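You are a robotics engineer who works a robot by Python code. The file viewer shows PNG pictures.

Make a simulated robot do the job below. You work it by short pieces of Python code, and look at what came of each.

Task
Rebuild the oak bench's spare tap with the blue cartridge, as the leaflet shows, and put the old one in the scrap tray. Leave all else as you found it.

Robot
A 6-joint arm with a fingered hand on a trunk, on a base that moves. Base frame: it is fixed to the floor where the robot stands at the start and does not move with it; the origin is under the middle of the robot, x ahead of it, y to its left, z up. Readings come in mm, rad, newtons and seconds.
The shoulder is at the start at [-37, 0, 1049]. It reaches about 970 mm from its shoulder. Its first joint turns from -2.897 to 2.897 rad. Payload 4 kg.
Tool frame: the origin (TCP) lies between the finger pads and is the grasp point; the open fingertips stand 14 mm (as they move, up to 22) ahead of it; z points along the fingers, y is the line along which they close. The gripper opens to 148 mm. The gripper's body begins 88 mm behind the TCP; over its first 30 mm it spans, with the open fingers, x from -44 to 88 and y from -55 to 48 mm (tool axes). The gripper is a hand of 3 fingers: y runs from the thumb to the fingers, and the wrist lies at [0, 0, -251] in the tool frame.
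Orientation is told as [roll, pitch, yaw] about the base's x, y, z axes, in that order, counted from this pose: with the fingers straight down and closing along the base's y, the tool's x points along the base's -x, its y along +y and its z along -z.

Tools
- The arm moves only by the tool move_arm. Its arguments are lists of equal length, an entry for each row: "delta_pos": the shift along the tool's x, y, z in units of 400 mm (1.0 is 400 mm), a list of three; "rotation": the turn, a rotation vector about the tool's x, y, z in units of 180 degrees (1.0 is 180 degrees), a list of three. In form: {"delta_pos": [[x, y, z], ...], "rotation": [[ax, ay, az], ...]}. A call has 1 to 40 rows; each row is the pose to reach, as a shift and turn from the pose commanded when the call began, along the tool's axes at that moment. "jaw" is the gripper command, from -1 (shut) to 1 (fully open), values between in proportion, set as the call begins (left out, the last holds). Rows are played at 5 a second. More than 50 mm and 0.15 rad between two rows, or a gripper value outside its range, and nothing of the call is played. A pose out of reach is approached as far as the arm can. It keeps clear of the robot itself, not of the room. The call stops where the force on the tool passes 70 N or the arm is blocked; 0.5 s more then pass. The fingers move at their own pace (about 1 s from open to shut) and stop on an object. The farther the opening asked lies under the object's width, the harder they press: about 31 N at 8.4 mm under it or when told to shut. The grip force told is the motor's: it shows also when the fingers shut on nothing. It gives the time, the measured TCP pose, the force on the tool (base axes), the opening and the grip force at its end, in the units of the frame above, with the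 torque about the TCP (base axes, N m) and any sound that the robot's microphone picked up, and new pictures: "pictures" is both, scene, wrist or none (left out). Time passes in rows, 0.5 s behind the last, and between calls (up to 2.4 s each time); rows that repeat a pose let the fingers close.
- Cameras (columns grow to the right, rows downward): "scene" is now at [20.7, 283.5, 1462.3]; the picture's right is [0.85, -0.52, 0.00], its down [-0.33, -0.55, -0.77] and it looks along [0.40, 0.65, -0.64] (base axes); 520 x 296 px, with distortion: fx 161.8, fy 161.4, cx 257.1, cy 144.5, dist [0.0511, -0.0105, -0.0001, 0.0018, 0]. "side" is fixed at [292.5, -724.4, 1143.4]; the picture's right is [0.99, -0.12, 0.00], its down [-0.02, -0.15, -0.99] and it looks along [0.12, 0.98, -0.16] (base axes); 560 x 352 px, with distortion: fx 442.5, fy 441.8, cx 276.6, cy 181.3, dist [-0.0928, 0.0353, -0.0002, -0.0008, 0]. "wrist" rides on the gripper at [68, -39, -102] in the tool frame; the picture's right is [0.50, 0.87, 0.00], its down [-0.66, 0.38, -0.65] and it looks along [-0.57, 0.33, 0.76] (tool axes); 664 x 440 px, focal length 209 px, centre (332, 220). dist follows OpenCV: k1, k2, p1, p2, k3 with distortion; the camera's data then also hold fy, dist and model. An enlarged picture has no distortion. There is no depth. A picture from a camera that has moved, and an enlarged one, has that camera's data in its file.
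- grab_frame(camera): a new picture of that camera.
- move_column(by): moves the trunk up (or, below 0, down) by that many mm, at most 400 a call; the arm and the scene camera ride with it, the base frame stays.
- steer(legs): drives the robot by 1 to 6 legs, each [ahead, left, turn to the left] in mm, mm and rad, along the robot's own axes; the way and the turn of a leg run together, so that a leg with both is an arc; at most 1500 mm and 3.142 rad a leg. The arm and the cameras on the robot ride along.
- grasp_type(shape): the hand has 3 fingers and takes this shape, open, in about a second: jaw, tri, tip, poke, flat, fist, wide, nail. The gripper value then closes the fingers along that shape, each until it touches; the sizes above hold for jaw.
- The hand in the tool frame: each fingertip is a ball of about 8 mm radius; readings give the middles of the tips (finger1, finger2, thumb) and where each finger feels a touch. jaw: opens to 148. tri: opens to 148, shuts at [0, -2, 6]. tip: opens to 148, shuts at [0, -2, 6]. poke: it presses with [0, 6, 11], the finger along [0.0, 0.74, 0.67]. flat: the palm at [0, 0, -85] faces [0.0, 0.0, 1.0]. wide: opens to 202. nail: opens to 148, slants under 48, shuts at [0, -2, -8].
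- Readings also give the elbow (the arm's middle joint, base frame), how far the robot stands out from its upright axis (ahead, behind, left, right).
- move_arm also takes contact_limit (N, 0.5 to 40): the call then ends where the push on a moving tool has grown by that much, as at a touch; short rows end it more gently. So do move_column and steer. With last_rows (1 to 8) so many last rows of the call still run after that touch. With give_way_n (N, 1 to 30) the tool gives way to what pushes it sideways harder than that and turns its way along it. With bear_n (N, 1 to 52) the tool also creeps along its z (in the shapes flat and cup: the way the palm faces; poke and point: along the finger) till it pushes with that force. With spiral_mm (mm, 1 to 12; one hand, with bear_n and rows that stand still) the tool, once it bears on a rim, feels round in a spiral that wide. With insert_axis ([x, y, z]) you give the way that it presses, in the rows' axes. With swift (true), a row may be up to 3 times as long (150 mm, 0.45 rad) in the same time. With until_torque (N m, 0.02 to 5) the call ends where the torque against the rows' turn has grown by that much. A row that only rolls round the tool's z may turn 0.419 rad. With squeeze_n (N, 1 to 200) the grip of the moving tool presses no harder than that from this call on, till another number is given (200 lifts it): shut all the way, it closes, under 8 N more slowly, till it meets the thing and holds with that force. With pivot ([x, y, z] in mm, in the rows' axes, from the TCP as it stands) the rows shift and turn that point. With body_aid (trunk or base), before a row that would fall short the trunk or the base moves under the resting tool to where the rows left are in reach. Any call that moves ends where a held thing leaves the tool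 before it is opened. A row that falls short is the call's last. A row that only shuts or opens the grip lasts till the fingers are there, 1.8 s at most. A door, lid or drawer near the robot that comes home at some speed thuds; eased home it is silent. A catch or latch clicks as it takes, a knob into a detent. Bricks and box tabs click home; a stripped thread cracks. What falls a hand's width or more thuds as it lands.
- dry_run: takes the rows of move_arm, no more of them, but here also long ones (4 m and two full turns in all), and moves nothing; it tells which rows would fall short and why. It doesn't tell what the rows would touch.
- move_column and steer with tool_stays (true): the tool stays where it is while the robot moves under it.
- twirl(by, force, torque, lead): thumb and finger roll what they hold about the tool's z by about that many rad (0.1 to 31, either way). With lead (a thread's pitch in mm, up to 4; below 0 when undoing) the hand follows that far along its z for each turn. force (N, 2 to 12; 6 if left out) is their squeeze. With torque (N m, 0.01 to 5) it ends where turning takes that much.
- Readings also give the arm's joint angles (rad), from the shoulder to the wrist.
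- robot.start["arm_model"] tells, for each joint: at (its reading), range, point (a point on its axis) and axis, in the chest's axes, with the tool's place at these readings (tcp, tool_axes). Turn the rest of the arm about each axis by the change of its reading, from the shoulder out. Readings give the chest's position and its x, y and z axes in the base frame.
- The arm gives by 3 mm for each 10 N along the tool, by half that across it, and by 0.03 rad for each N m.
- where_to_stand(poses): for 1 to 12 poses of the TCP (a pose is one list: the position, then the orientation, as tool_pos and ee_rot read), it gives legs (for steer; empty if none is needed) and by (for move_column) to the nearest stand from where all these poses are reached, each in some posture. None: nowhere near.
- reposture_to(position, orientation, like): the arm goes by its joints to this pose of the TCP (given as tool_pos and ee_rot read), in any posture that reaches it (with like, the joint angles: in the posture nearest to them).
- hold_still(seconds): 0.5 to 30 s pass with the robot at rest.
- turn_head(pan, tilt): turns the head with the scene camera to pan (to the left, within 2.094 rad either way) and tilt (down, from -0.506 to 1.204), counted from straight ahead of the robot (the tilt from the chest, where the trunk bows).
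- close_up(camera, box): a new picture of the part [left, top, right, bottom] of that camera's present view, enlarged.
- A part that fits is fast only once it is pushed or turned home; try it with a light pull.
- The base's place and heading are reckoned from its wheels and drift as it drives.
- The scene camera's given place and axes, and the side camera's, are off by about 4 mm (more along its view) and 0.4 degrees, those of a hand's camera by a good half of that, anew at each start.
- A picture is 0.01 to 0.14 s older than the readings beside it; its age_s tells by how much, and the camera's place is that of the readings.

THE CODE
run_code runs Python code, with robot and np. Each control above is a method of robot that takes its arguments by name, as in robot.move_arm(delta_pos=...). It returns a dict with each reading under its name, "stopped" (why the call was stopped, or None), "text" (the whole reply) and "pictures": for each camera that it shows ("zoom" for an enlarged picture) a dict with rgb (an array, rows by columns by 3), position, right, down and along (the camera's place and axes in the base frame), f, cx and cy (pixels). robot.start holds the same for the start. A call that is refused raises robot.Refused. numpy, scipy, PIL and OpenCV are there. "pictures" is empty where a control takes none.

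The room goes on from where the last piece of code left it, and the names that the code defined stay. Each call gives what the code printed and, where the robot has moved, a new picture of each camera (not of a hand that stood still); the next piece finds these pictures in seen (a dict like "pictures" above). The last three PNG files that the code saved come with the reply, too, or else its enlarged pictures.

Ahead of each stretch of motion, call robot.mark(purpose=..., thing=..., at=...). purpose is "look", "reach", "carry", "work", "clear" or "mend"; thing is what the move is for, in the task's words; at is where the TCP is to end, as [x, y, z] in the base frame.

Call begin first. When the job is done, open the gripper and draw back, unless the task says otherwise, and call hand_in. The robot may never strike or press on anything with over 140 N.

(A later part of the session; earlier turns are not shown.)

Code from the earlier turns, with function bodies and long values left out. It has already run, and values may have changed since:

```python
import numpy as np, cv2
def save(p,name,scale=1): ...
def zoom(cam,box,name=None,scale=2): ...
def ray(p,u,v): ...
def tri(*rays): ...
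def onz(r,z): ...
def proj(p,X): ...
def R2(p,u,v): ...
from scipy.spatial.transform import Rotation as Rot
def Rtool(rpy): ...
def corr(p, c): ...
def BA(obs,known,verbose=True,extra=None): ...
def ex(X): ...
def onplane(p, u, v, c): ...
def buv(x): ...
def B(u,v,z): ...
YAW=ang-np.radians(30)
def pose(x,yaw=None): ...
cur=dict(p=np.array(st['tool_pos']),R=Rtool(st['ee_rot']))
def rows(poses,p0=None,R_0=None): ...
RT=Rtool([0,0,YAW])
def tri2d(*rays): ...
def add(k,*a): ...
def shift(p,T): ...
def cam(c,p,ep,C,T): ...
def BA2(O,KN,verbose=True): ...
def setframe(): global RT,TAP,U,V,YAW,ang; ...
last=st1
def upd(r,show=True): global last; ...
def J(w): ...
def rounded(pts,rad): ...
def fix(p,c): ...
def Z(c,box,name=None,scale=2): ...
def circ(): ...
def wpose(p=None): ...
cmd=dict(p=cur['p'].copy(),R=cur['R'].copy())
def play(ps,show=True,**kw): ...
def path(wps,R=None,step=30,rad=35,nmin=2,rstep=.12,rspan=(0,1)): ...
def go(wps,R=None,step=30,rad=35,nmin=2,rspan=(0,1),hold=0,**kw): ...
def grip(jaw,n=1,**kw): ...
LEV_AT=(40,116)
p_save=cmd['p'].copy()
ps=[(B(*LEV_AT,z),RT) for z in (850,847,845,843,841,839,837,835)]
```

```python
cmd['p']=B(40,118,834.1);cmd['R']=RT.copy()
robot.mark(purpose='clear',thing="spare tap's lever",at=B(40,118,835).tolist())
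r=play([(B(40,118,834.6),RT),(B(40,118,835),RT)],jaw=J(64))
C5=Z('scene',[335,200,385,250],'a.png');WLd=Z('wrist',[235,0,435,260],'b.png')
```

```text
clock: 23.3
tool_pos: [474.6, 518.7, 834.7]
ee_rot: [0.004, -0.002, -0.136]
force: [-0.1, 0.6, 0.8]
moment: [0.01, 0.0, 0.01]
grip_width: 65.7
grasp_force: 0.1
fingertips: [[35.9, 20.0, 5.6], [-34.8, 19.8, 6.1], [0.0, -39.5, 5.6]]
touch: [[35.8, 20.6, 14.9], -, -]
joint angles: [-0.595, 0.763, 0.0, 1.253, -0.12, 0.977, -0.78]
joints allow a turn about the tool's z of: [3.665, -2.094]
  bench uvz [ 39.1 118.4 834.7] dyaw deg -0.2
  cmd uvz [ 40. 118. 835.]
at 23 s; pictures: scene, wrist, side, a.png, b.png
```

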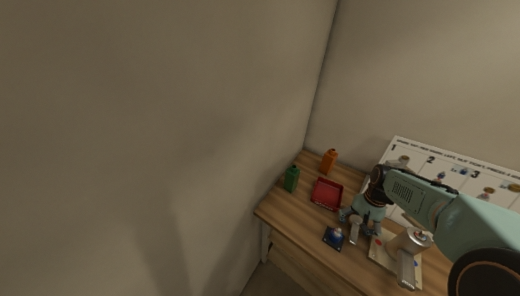

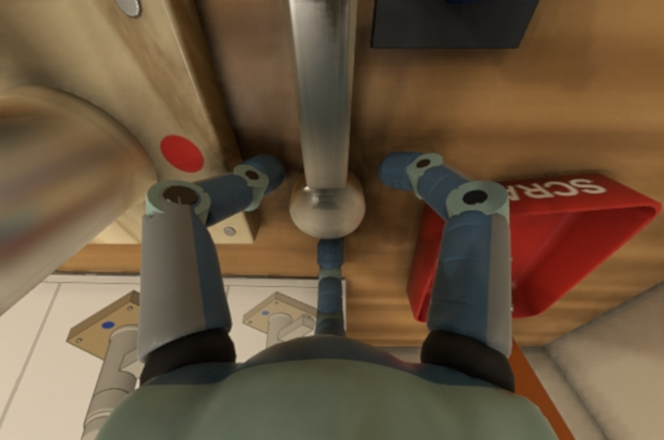

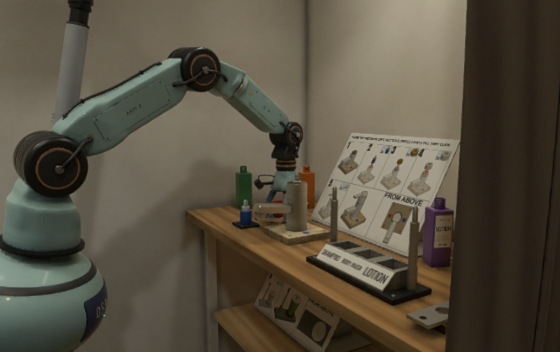

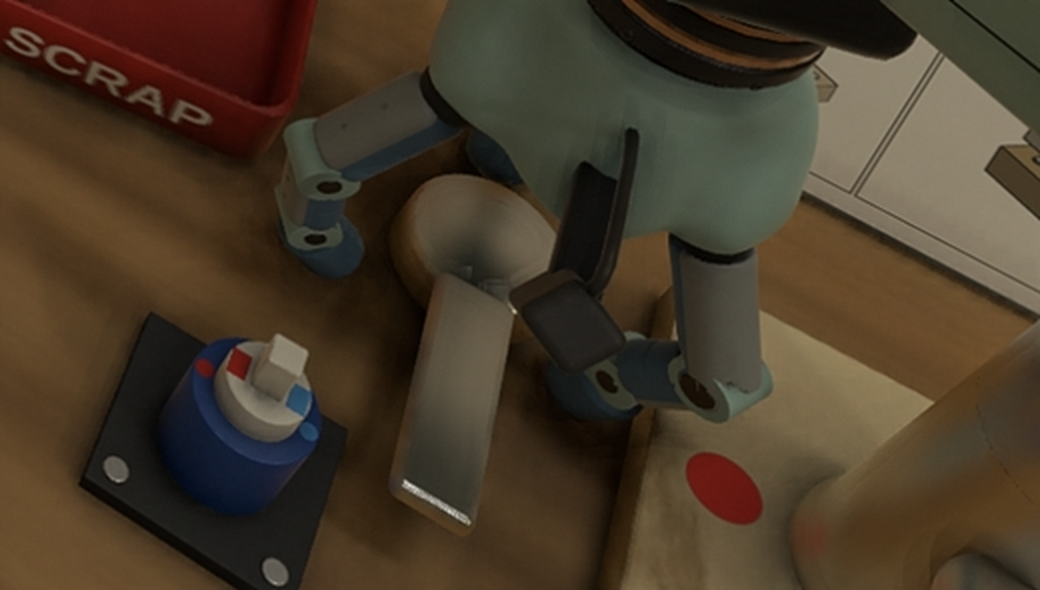

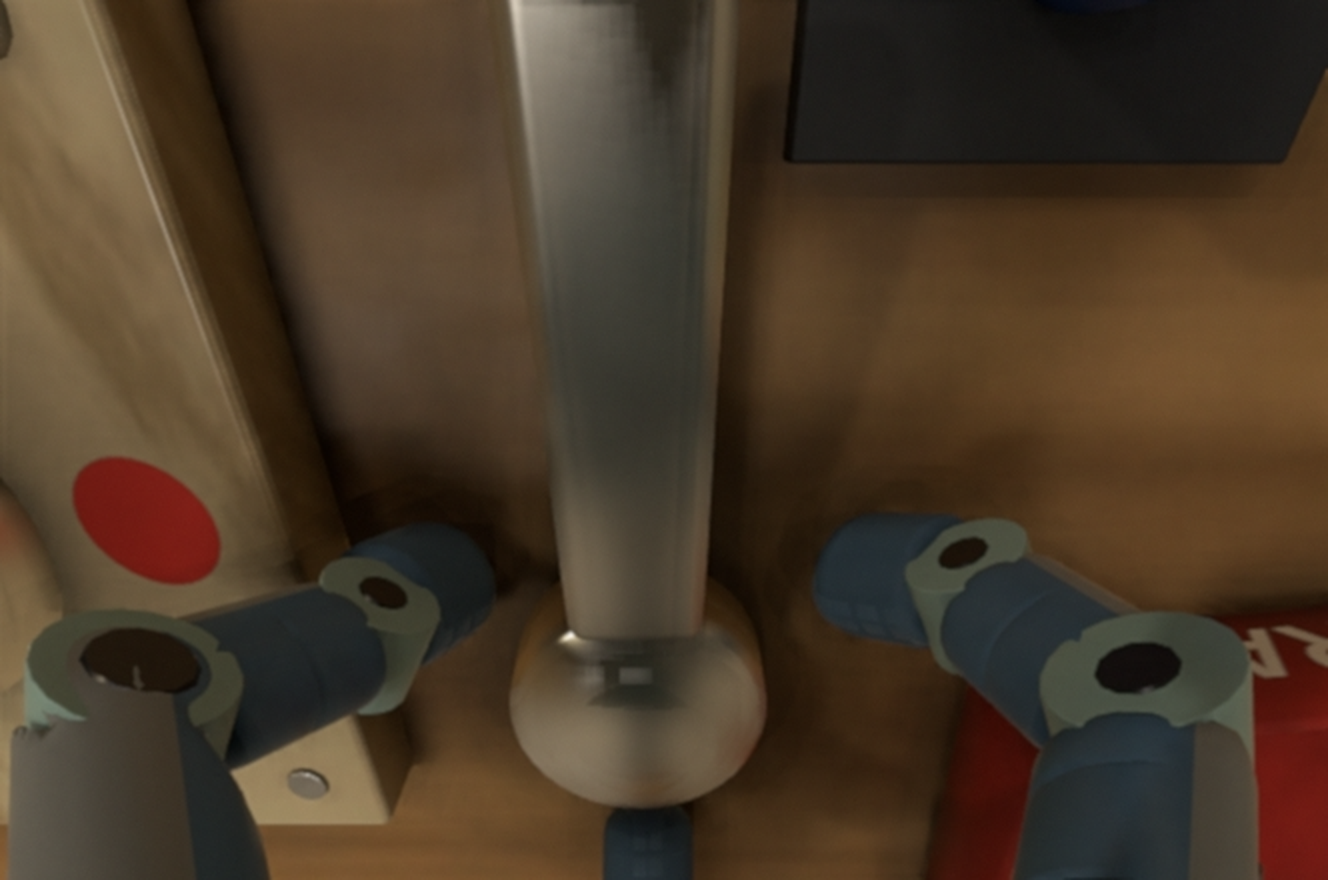

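```python
AX=np.array([4.2,0.6])
robot.mark(purpose='reach',thing="spare tap's cover",at=B(*AX,950).tolist())
r=go([B(40,118,1012),B(*AX,1012),B(*AX,950)],jaw=J(72),step=34,rad=32)
if not r['stopped']:
    r=grip(-1);circ()
    SV0=Z('side',[268,165,328,205],'a.png');WV0=Z('wrist',[235,50,435,260],'b.png')
```

```text
clock: 26.4
tool_pos: [487.4, 395.1, 949.9]
ee_rot: [0.002, -0.002, -0.136]
force: [-0.3, 0.2, 0.9]
moment: [0.02, -0.01, 0.03]
grip_width: 72.1
grasp_force: 0.1
fingertips: [[38.3, 21.8, 6.4], [-37.5, 22.0, 6.0], [0.3, -42.8, 5.1]]
joint angles: [-0.417, 0.478, 0.0, 1.403, -0.08, 1.094, -0.986]
joints allow a turn about the tool's z of: [4.014, -1.92]
  bench uvz [  3.8  -0.8 949.9] dyaw deg -0.2
  cmd uvz [  4.2   0.6 950. ]
clock: 27.9
tool_pos: [489.0, 394.7, 949.9]
ee_rot: [0.002, -0.002, -0.136]
force: [-1.1, -0.3, 0.2]
mean force: [-0.26, -0.11, -0.1]
moment: [0.02, -0.01, 0.02]
grip_width: 50.2
grasp_force: 31.2
fingertips: [[28.1, 16.0, 5.6], [-26.6, 14.6, 5.2], [-0.2, -32.2, 4.7]]
touch: [[23.5, 14.4, 5.5], [-21.7, 13.2, 4.7], [0.0, -26.4, 4.8]]
joint angles: [-0.417, 0.48, 0.0, 1.403, -0.08, 1.093, -0.986]
joints allow a turn about the tool's z of: [4.014, -1.92]
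  bench uvz [  5.1  -1.7 949.9] dyaw deg -0.2
  cmd uvz [  4.2   0.6 950. ]
tips circle: tool [ 1.2 -0.6  5.2] dia 47.3 bench [  3.8  -1.7 944.7]
at 28 s; pictures: scene, wrist, side, a.png, b.png
```

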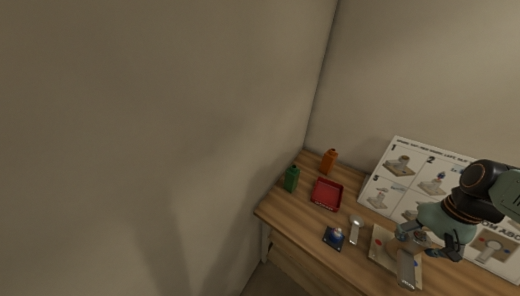

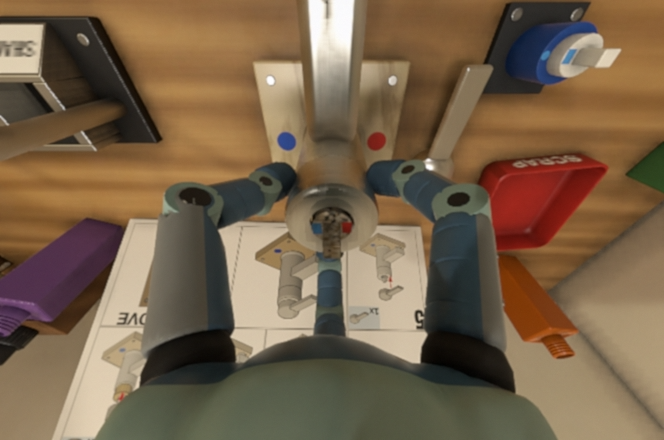

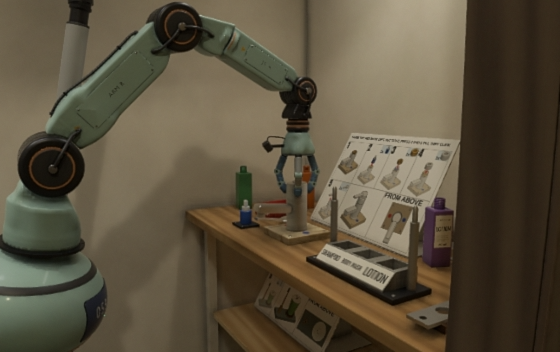

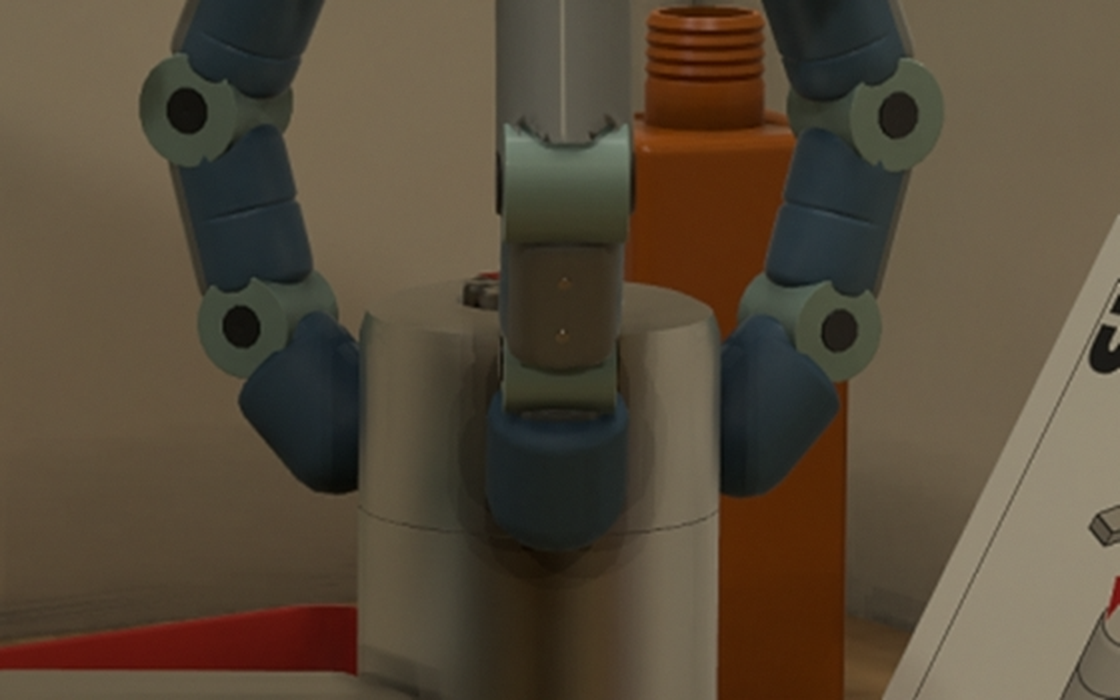

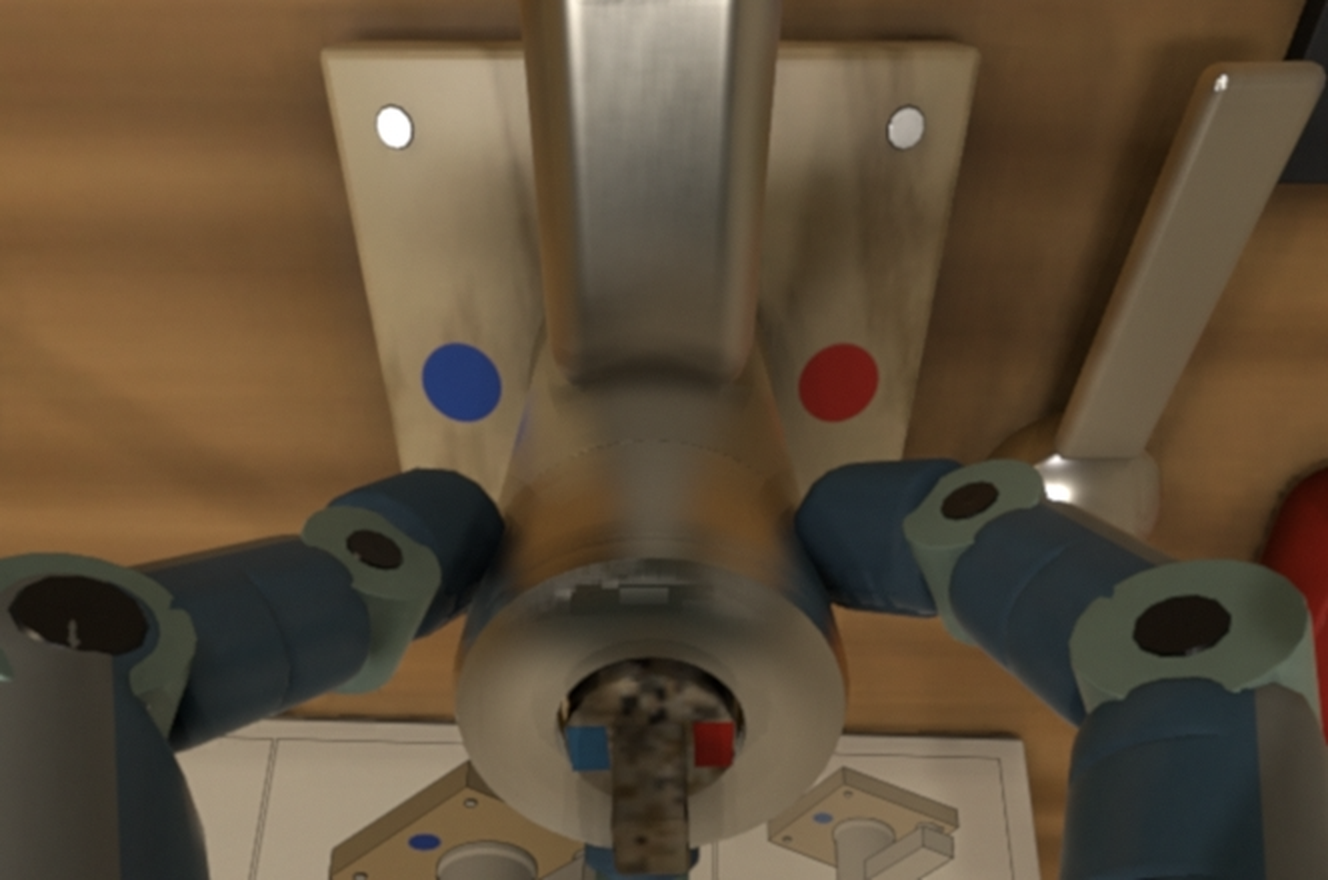

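```python
COV_CMD=cmd['p'].copy()
robot.mark(purpose='work',thing="spare tap's cover",at=B(4.0,0.6,962).tolist())
ps=[(B(4.1,0.6,z),RT) for z in (951,952.5,954,956,958,960,962)]
r=play(ps,contact_limit=25);circ()
SV1=Z('side',[268,165,328,205],'a.png')
```

```text
clock: 29.7
tool_pos: [488.3, 395.6, 961.6]
ee_rot: [0.004, -0.002, -0.136]
force: [0.9, -0.1, -0.4]
moment: [-0.05, 0.01, -0.02]
grip_width: 50.7
grasp_force: 30.8
fingertips: [[27.9, 17.3, 4.4], [-26.6, 14.6, 5.2], [-0.2, -32.2, 4.7]]
touch: [[24.6, 14.9, 5.0], [-21.4, 13.9, 4.9], [-0.1, -26.4, 4.8]]
joint angles: [-0.421, 0.466, 0.0, 1.389, -0.08, 1.121, -0.986]
joints allow a turn about the tool's z of: [4.014, -1.92]
heard: pop
  bench uvz [  4.8  -0.6 961.6] dyaw deg -0.2
  cmd uvz [  4.1   0.6 962. ]
tips circle: tool [ 1.5 -0.4  4.8] dia 47.7 bench [  3.4  -0.3 956.8]
at 30 s; pictures: scene, wrist, side, a.png
```

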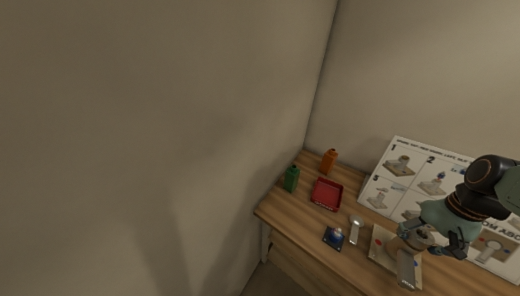

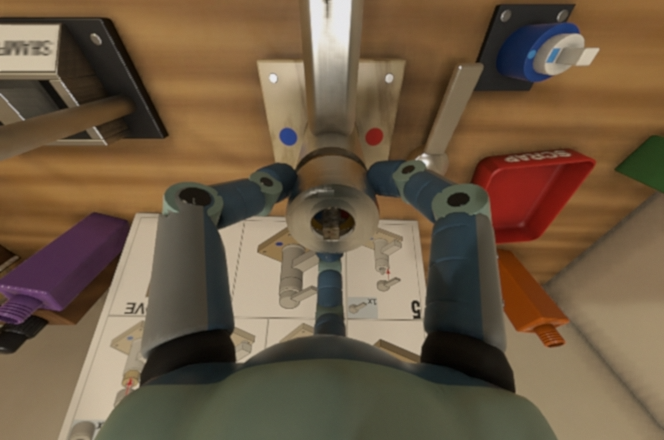

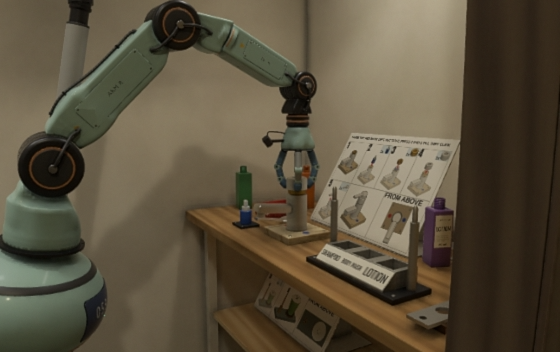

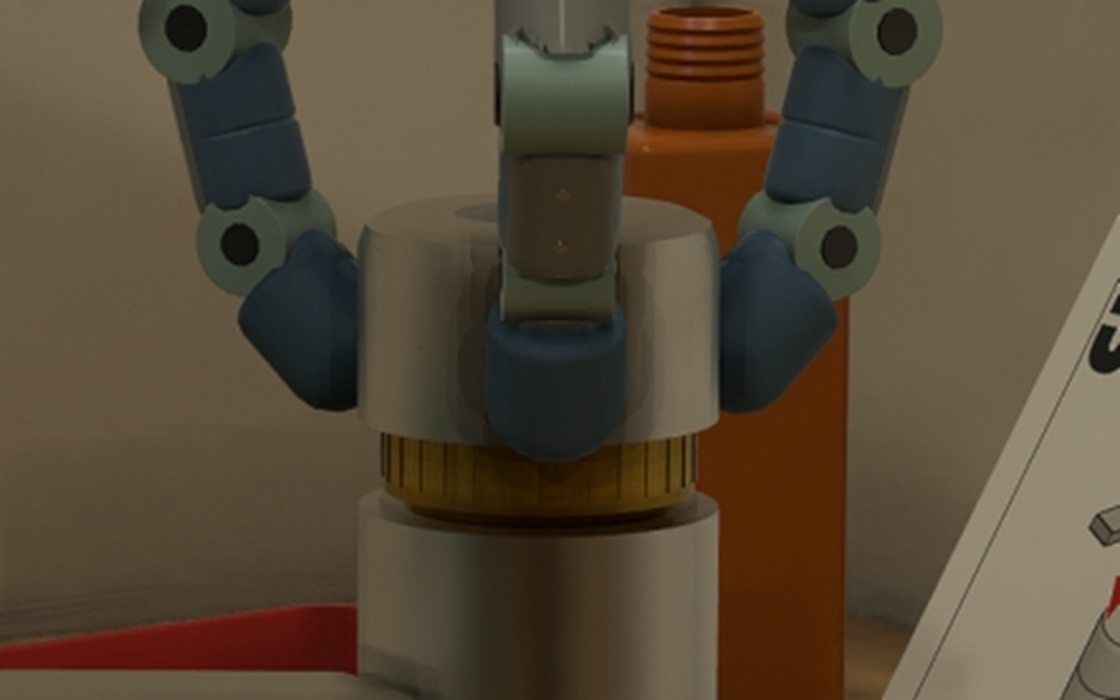

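```python
COV_AT=(50,-125)
robot.mark(purpose='carry',thing="spare tap's cover",at=B(*COV_AT,837).tolist())
ps=[(B(4.1,0.6,z),RT) for z in (967,975,986,998)]
p_save=cmd['p'].copy();cmd['p']=ps[-1][0]
ps+=path([B(4.1,0.6,1020),B(*COV_AT,1020),B(*COV_AT,848)],step=32,rad=30);cmd['p']=p_save
print(robot.dry_run(**rows(ps,cmd['p'],cmd['R']))['text'])
r=play(ps)
def down(u,v,zs,R=None,lim=3,**kw):
    R=RT if R is None else R
    z0=cmd['p'][2];off=z0-cur['p'][2]
    r=play([(B(u,v,z),R) for z in zs],contact_limit=lim,**kw)
    if r['stopped']:
        cmd['p']=B(u,v,cur['p'][2]);cmd['R']=R.copy();print('  cmd now',buv(cmd['p']))
    return r
if not r['stopped']:
    r=down(*COV_AT,(845,842,840,838,836,834,832));circ()
    S4=Z('side',[268,165,328,205],'a.png');C6=Z('scene',[390,215,440,260],'b.png')
```

```text
every row is in reach
fingertips at the last pose, as now bent (base frame): [[553.0, 318.0, 842.0], [607.0, 308.0, 842.0], [574.0, 266.0, 842.0]]
clock: 33.5
tool_pos: [578.6, 297.6, 847.1]
ee_rot: [0.002, -0.002, -0.136]
force: [-0.3, -0.2, -0.8]
moment: [0.04, 0.03, 0.02]
grip_width: 50.3
grasp_force: 31.5
fingertips: [[28.8, 15.9, 6.0], [-26.1, 15.5, 5.4], [-0.2, -32.2, 4.7]]
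touch: [[25.0, 14.2, 5.0], [-22.0, 13.8, 5.7], [0.5, -25.5, 5.1]]
joint angles: [-0.201, 0.747, 0.0, 1.189, -0.04, 1.028, -1.216]
joints allow a turn about the tool's z of: [4.189, -1.745]
  bench uvz [  50.9 -125.7  847.1] dyaw deg -0.2
  cmd uvz [  50. -125.  848.]
clock: 35.6
tool_pos: [578.4, 297.6, 834.9]
ee_rot: [0.004, -0.002, -0.136]
force: [0.8, -0.5, 0.5]
moment: [-0.01, 0.03, 0.01]
grip_width: 50.3
grasp_force: 30.7
fingertips: [[28.4, 15.8, 5.3], [-27.5, 15.0, 5.6], [-0.1, -30.1, 5.3]]
touch: [[24.6, 14.3, 4.4], [-22.5, 13.9, 4.3], [0.4, -26.0, 4.9]]
joint angles: [-0.201, 0.766, 0.0, 1.192, -0.04, 1.004, -1.216]
joints allow a turn about the tool's z of: [4.189, -1.745]
stopped in row 7: the force on the tool changed by as much as was asked; the commanded pose now lies on the row's line, as far along as the tool got
  bench uvz [  50.7 -125.6  834.9] dyaw deg -0.2
  cmd uvz [  50.7 -125.6  834.9]
  cmd now [  50.  -125.   834.9]
tips circle: tool [0.7 1.2 5.4] dia 46.7 bench [  50.8 -124.2  829.5]
at 36 s; pictures: scene, wrist, side, a.png, b.png
```

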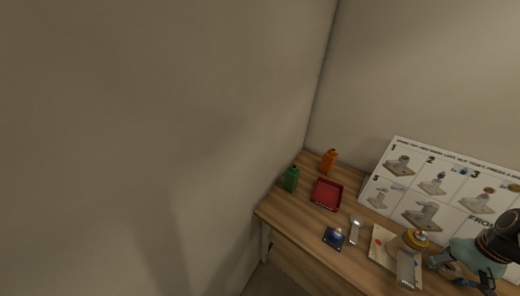

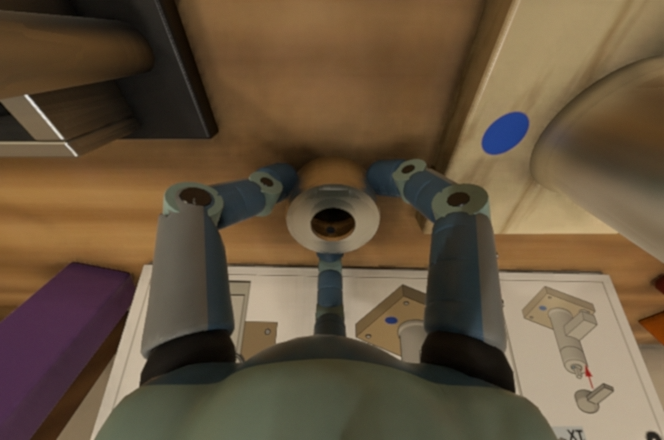

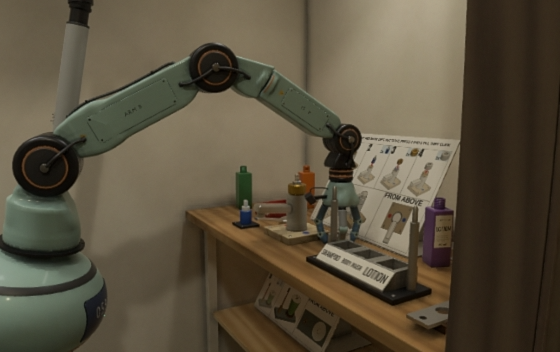

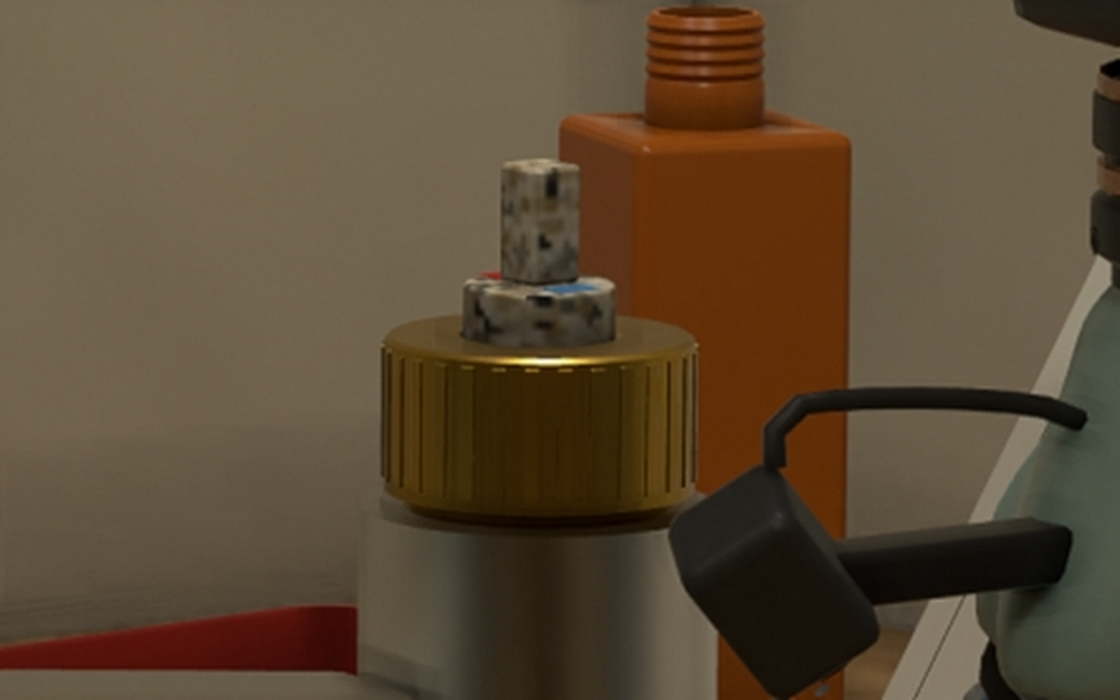

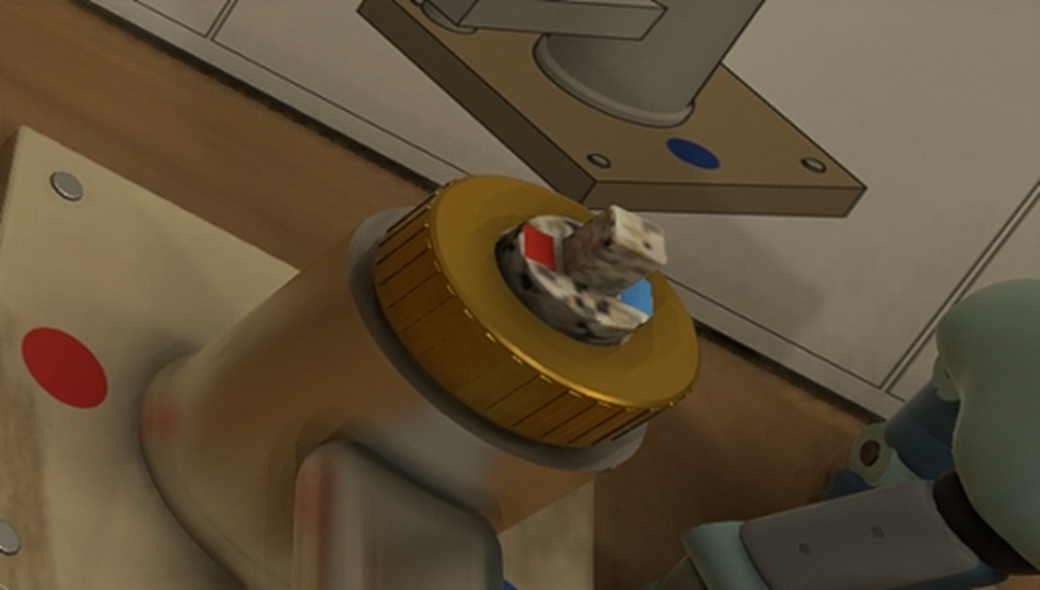

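```python
COV_Z=cmd['p'][2]
cmd['th']=0.
def Rth(th): return RT@Rot.from_rotvec([0,0,th]).as_matrix()
def play4(ps,show=True,dry=False,**kw):
    # ps: (position, turn about the tool's z counted from RT)
    R_0=Rth(cmd['th'])
    a=dict(delta_pos=[(R_0.T@(np.array(p)-cmd['p'])/400).tolist() for p,t in ps],rotation=[[0,0,float((t-cmd['th'])/np.pi)] for p,t in ps])
    if dry: print(robot.dry_run(**a)['text']);return
    r=robot.move_arm(**a,**kw);upd(r,show)
    if r['stopped'] or 'bear_n' in kw or 'give_way_n' in kw:
        print('  !! commanded pose to be re-based')
    cmd['p']=np.array(ps[-1][0],float);cmd['th']=ps[-1][1];cmd['R']=Rth(cmd['th'])
    if show: print('  cmd uvz',buv(cmd['p']),'th %.3f'%cmd['th'],'measured th %.3f'%mth())
    return r
def mth():
    t=-(last['ee_rot'][2]-YAW);j=last['joint angles'][6]+0.986
    return t+2*np.pi*np.round((j-t)/(2*np.pi))
def path4(wps,th=None,step=32,rad=32,rstep=.38,rspan=(0,1),start=None,nmin=2):
    p0=cmd['p'] if start is None else start;t0=cmd['th'];th=t0 if th is None else th
    pts=rounded([p0]+list(wps),rad);s=np.r_[0,np.cumsum(np.linalg.norm(np.diff(pts,axis=0),axis=1))]
    n=max(nmin,int(np.ceil(1.3*s[-1]/step)),int(np.ceil(1.3*abs(th-t0)/rstep/(rspan[1]-rspan[0]))))
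    ease=lambda t:.4*t+.6*(3*t*t-2*t**3)
    out=[]
    for t in np.arange(1,n+1)/n:
        f=ease(t);g=ease(np.clip((t-rspan[0])/(rspan[1]-rspan[0]),0,1))
        out.append((np.array([np.interp(f*s[-1],s,pts[:,i]) for i in range(3)]),t0+(th-t0)*g))
    return out
def grip4(jaw,n=1,**kw): return play4([(cmd['p'],cmd['th'])]*n,jaw=jaw,**kw)
AX=np.array([3.4,0.7])
robot.mark(purpose='clear',thing="spare tap's cover",at=B(*COV_AT,836).tolist())
r=play4([(B(*COV_AT,835.5),0.)],jaw=J(68))
WVd=Z('wrist',[235,50,435,260])
robot.mark(purpose='reach',thing="spare tap's nut",at=B(*AX,954).tolist())
ps=path4([B(*COV_AT,1014),B(*AX,1014),B(*AX,954)],th=3.8,rspan=(.2,.95))
for p,t in ps: print(buv(p),round(t,2))
play4(ps,dry=True)
r=play4(ps)
```

```text
clock: 36.9
tool_pos: [577.7, 297.1, 835.4]
ee_rot: [0.004, -0.002, -0.136]
force: [0.8, -0.9, 2.4]
moment: [0.06, 0.09, 0.01]
grip_width: 71.0
grasp_force: 0.1
fingertips: [[40.7, 23.2, 6.2], [-37.8, 21.7, 6.4], [-0.8, -42.3, 6.3]]
touch: [[40.9, 21.9, 14.9], -, -]
joint angles: [-0.199, 0.764, 0.0, 1.196, -0.038, 1.004, -1.218]
joints allow a turn about the tool's z of: [4.189, -1.745]
  bench uvz [  49.8 -125.8  835.4] dyaw deg -0.2
  cmd uvz [  50.  -125.   835.5] th 0.000 measured th 0.004
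[  50.  -125.   845.1] 0.0
[  50.  -125.   858.2] 0.0
[  50.  -125.   874.2] 0.0
[  50.  -125.   892.9] 0.05
[  50.  -125.   913.6] 0.23
[  50.  -125.   936.2] 0.46
[  50. -125.  960.] 0.74
[  50.  -124.9  984.6] 1.06
[  46.8 -116.3 1007.2] 1.41
[  38.6  -94.2 1014. ] 1.77
[  30.   -71.1 1014. ] 2.14
[  21.7  -48.7 1014. ] 2.5
[  13.9  -27.6 1014. ] 2.84
[   7.1   -9.2 1008.2] 3.15
[  3.8  -0.3 992.6] 3.42
[  3.4   0.7 976.7] 3.63
[  3.4   0.7 963.6] 3.79
[  3.4   0.7 954. ] 3.8
every row is in reach
fingertips at the last pose, as now bent (base frame): [[499.0, 351.0, 947.0], [445.0, 407.0, 947.0], [517.0, 425.0, 947.0]]
Traceback (most recent call last):
  File "code30", line 38, in <module>
    r=play4(ps)
  File "code30", line 10, in play4
    r=robot.move_arm(**a,**kw);upd(r,show)
Refused: row 5 steps farther than a row can; nothing moved
at 37 s; pictures: scene, wrist, side, 100_zoom.png
```

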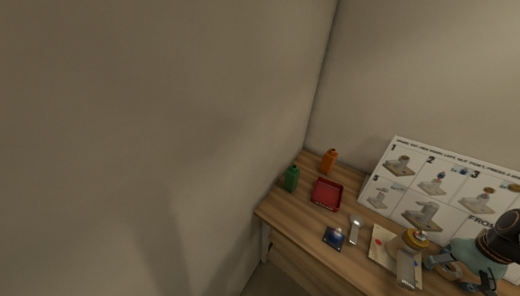

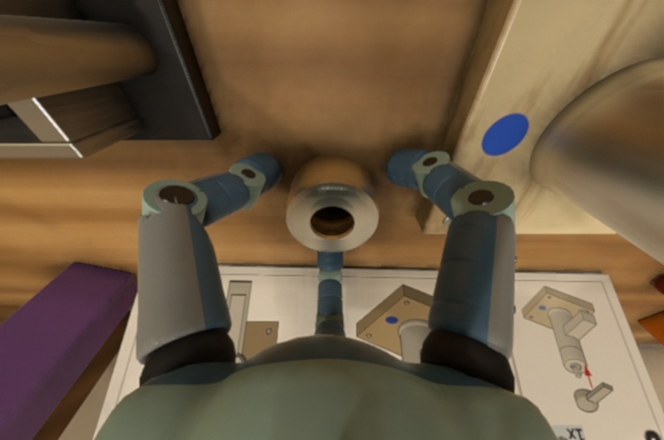

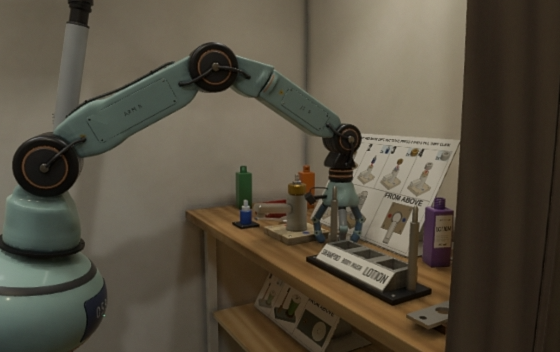

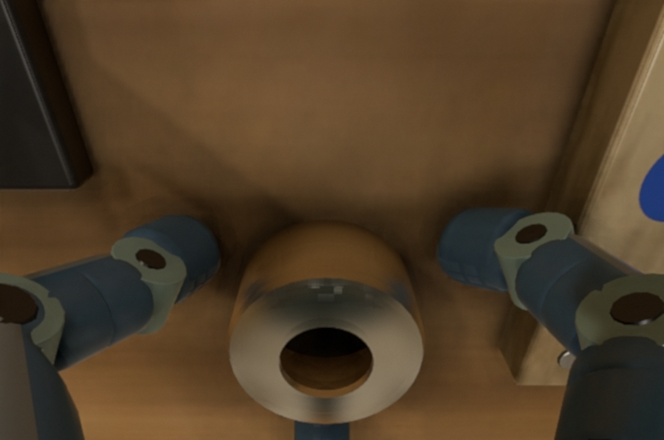

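```python
r=play4(ps,swift=True)
if not r['stopped']:
    r=grip4(-1);circ()
    SN0=Z('side',[268,165,328,205],'a.png')
```

```text
clock: 41.0
tool_pos: [487.3, 394.0, 952.3]
ee_rot: [-0.003, -0.003, 2.352]
force: [-0.8, 0.4, -0.2]
moment: [0.0, 0.0, -0.01]
grip_width: 68.6
grasp_force: 0.0
fingertips: [[36.4, 21.2, 5.8], [-37.3, 21.6, 6.0], [-0.8, -42.3, 6.3]]
joint angles: [-0.417, 0.471, 0.0, 1.407, -0.077, 1.096, 2.808]
joints allow a turn about the tool's z of: [0.175, -5.76]
  bench uvz [  3.3  -1.7 952.3] dyaw deg 142.3
  cmd uvz [  3.4   0.7 954. ] th 3.800 measured th 3.799
clock: 43.3
tool_pos: [487.6, 394.0, 951.9]
ee_rot: [-0.003, -0.003, 2.352]
force: [1.6, -1.9, 0.2]
mean force: [0.44, -0.52, 0.17]
moment: [0.02, -0.02, -0.04]
grip_width: 43.2
grasp_force: 31.1
fingertips: [[23.3, 12.8, 5.6], [-23.5, 14.9, 5.1], [0.1, -29.1, 5.2]]
touch: [[19.1, 11.0, 4.9], [-19.9, 12.0, 5.0], [-0.8, -25.0, 5.4]]
joint angles: [-0.417, 0.471, 0.0, 1.408, -0.077, 1.096, 2.808]
joints allow a turn about the tool's z of: [0.175, -5.76]
  bench uvz [  3.6  -1.9 951.9] dyaw deg 142.3
  cmd uvz [  3.4   0.7 954. ] th 3.800 measured th 3.799
tips circle: tool [-0.8 -1.2  5.3] dia 39.7 bench [  4.4  -0.6 946.6]
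at 43 s; pictures: scene, wrist, side, a.png
```

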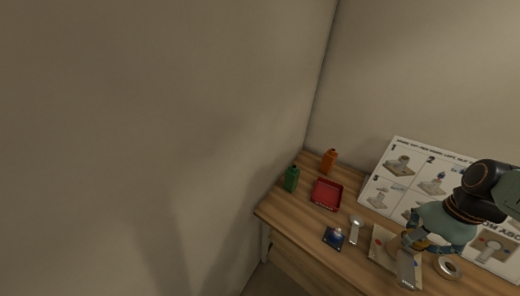

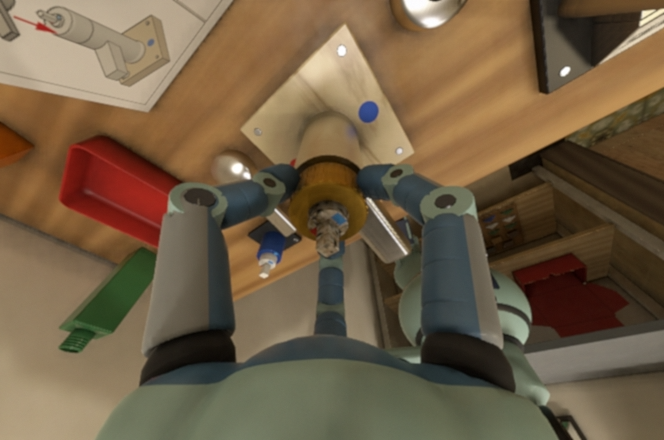

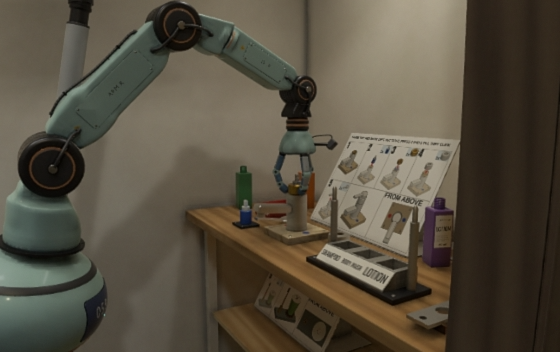

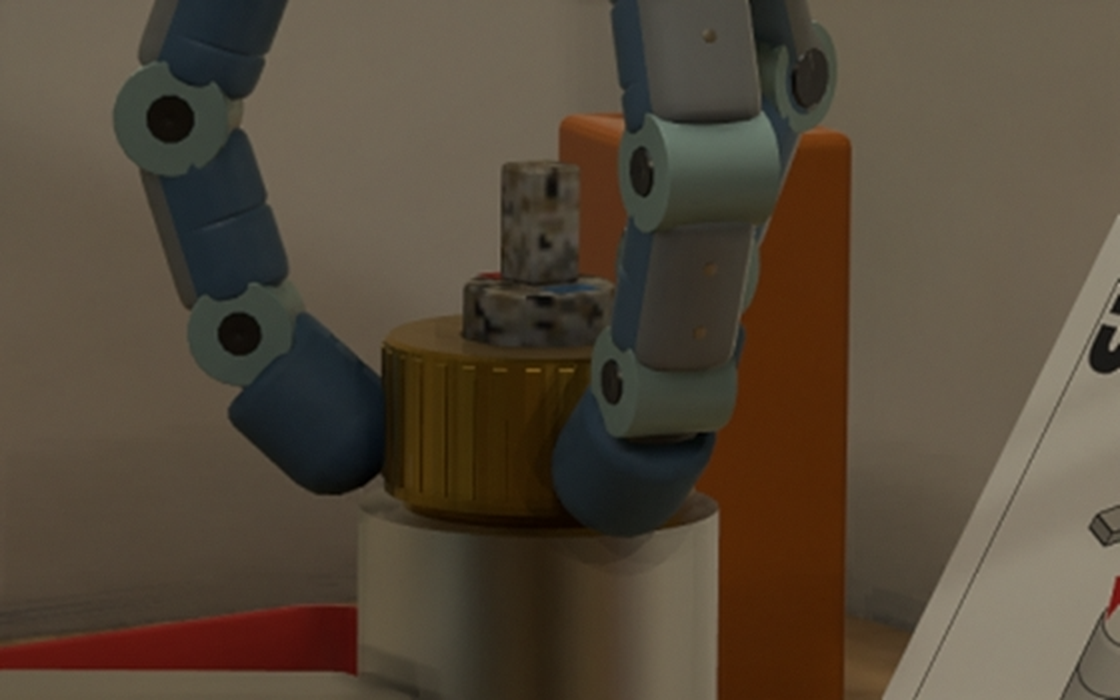

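```python
robot.mark(purpose='work',thing="spare tap's nut",at=B(*AX,954).tolist())
r=play4([(cmd['p'],3.8-d) for d in (.04,.09,.15)],until_torque=1.5);circ()
SN1=Z('side',[268,165,328,205],'a.png')
```

```text
clock: 44.3
tool_pos: [487.7, 394.0, 951.9]
ee_rot: [0.001, -0.004, 2.504]
force: [2.2, -1.8, 0.0]
moment: [0.02, -0.04, 0.0]
grip_width: 43.2
grasp_force: 30.9
fingertips: [[23.3, 12.8, 5.6], [-23.5, 14.9, 5.1], [0.1, -29.1, 5.2]]
touch: [[19.1, 11.2, 4.6], [-19.6, 12.1, 4.8], [-0.9, -24.5, 5.1]]
joint angles: [-0.417, 0.473, 0.0, 1.405, -0.079, 1.1, 2.658]
joints allow a turn about the tool's z of: [0.349, -5.585]
  bench uvz [  3.6  -1.9 951.9] dyaw deg 151.0
  cmd uvz [  3.4   0.7 954. ] th 3.650 measured th 3.647
tips circle: tool [-0.8 -1.2  5.3] dia 39.7 bench [  4.3  -0.6 946.6]
at 44 s; pictures: scene, wrist, side, a.png
```

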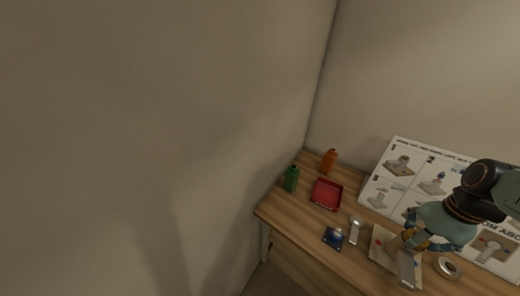

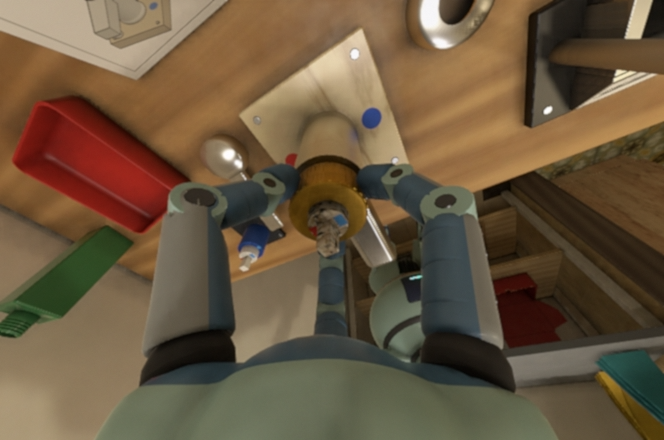

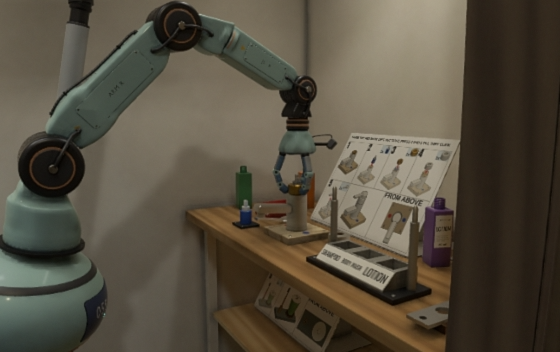

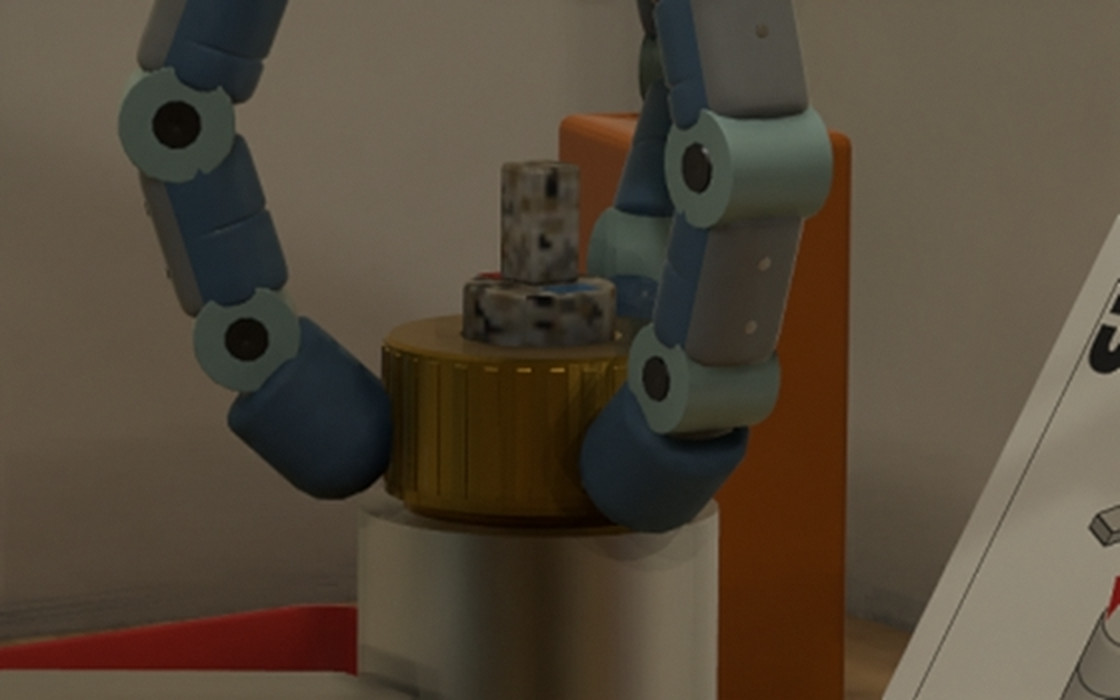

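```python
def stroke(th1,dz,uv=None,rstep=.41,**kw):
    t0=cmd['th'];p0=cmd['p'].copy();p1=p0+[0,0,dz] if uv is None else B(*uv,p0[2]+dz)
    n=int(np.ceil(abs(th1-t0)/rstep+1));w=np.ones(n);w[0]=w[-1]=.5;f=np.cumsum(w)/w.sum()
    ps=[(p0+(p1-p0)*g,t0+(th1-t0)*g) for g in f]
    try: return play4(ps,**kw)
    except robot.Refused as e:
        print('refused',e);return play4(ps,swift=True,**kw)
r=stroke(-1.85,2.0,uv=(3.5,1.0));circ()
SN2=Z('side',[268,165,328,205],'a.png')
```

```text
clock: 47.6
tool_pos: [487.4, 395.9, 954.5]
ee_rot: [0.003, 0.003, 1.718]
force: [-2.3, -2.9, -0.3]
moment: [0.02, 0.0, -0.04]
grip_width: 43.4
grasp_force: 30.2
fingertips: [[23.3, 14.1, 4.6], [-24.3, 14.3, 5.5], [0.1, -29.1, 5.2]]
touch: [[19.5, 11.0, 5.7], [-20.8, 11.8, 4.8], [-1.3, -25.0, 4.7]]
joint angles: [-0.421, 0.471, 0.0, 1.403, -0.086, 1.105, -2.834]
joints allow a turn about the tool's z of: [5.76, -0.175]
  bench uvz [  4.1  -0.  954.5] dyaw deg 106.0
  cmd uvz [  3.5   1.  956. ] th -1.850 measured th -1.850
tips circle: tool [-0.6 -0.9  5.1] dia 40.4 bench [  5.1   0.3 949.4]
at 48 s; pictures: scene, wrist, side, a.png
```

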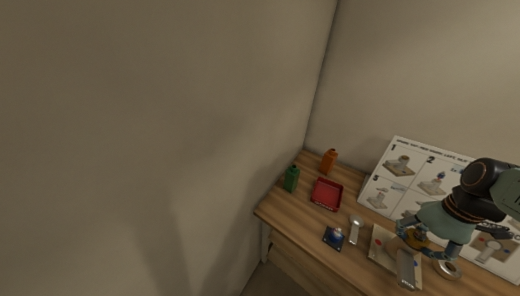

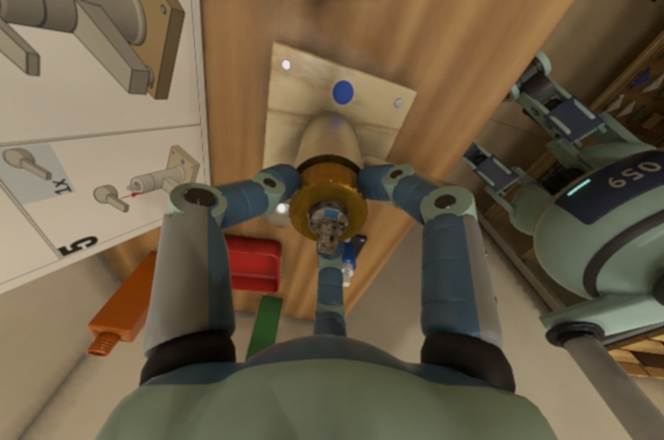

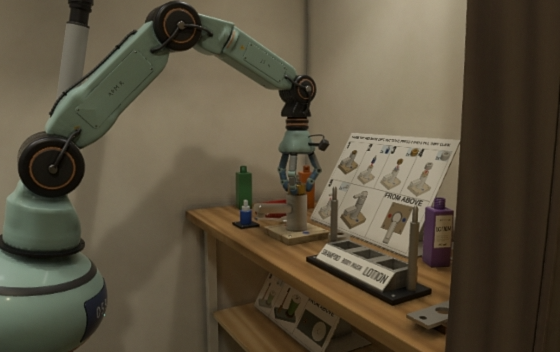

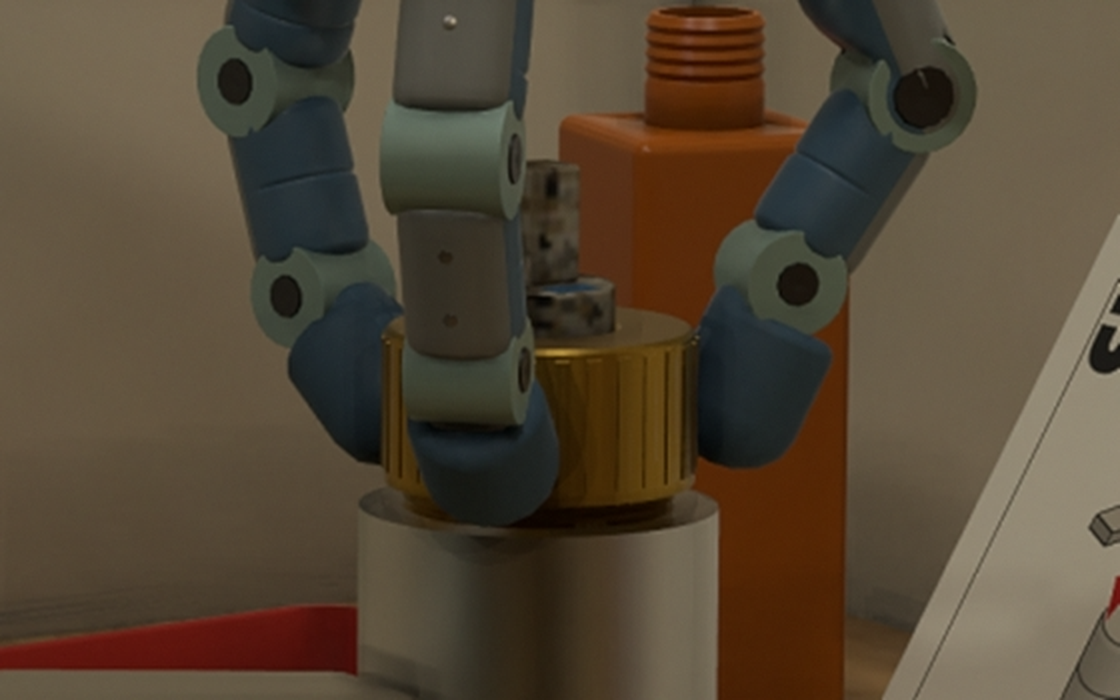

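```python
def rewind(th1,p1,w=60):
    t0=cmd['th'];p0=cmd['p'].copy()
    n=int(np.ceil(abs(th1-t0)/.41+1));ww=np.ones(n);ww[0]=ww[-1]=.5;f=np.cumsum(ww)/ww.sum()
    ps=[(p0,t0)]+[(p0+(p1-p0)*g,t0+(th1-t0)*g) for g in f]
    return play4(ps,jaw=J(w),show=False)
turned=5.65
r=rewind(3.8,B(3.6,1.2,955.4))
if not r['stopped']:
    r=grip4(-1,show=False);circ();print(r['force'],r['grasp_force'])
    r=stroke(-1.85,3.2,uv=(3.2,0.6));circ();turned+=5.65
    SN3=Z('side',[268,165,328,205],'a.png')
```

```text
tips circle: tool [0.2 2.7 5. ] dia 39.9 bench [  1.6  -0.  948.7]
[1.9, 2.0, -0.2] 30.9
clock: 57.4
tool_pos: [487.7, 396.9, 954.4]
ee_rot: [0.001, -0.002, 1.721]
force: [5.5, 3.7, -7.1]
moment: [0.0, -0.06, -0.05]
grip_width: 42.2
grasp_force: 31.1
fingertips: [[24.7, 13.8, 5.3], [-25.5, 13.6, 5.3], [0.2, -26.8, 4.5]]
touch: [[21.2, 13.6, 4.7], [-20.4, 12.4, 4.2], [-0.2, -21.6, 4.5]]
joint angles: [-0.419, 0.471, 0.0, 1.398, -0.08, 1.108, -2.841]
joints allow a turn about the tool's z of: [5.76, -0.175]
  bench uvz [  4.8   0.8 954.4] dyaw deg 106.2
  cmd uvz [  3.2   0.6 958.6] th -1.850 measured th -1.853
tips circle: tool [-0.4  1.2  5. ] dia 40.1 bench [  3.6   1.4 949.4]
at 57 s; pictures: scene, wrist, side, a.png
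```

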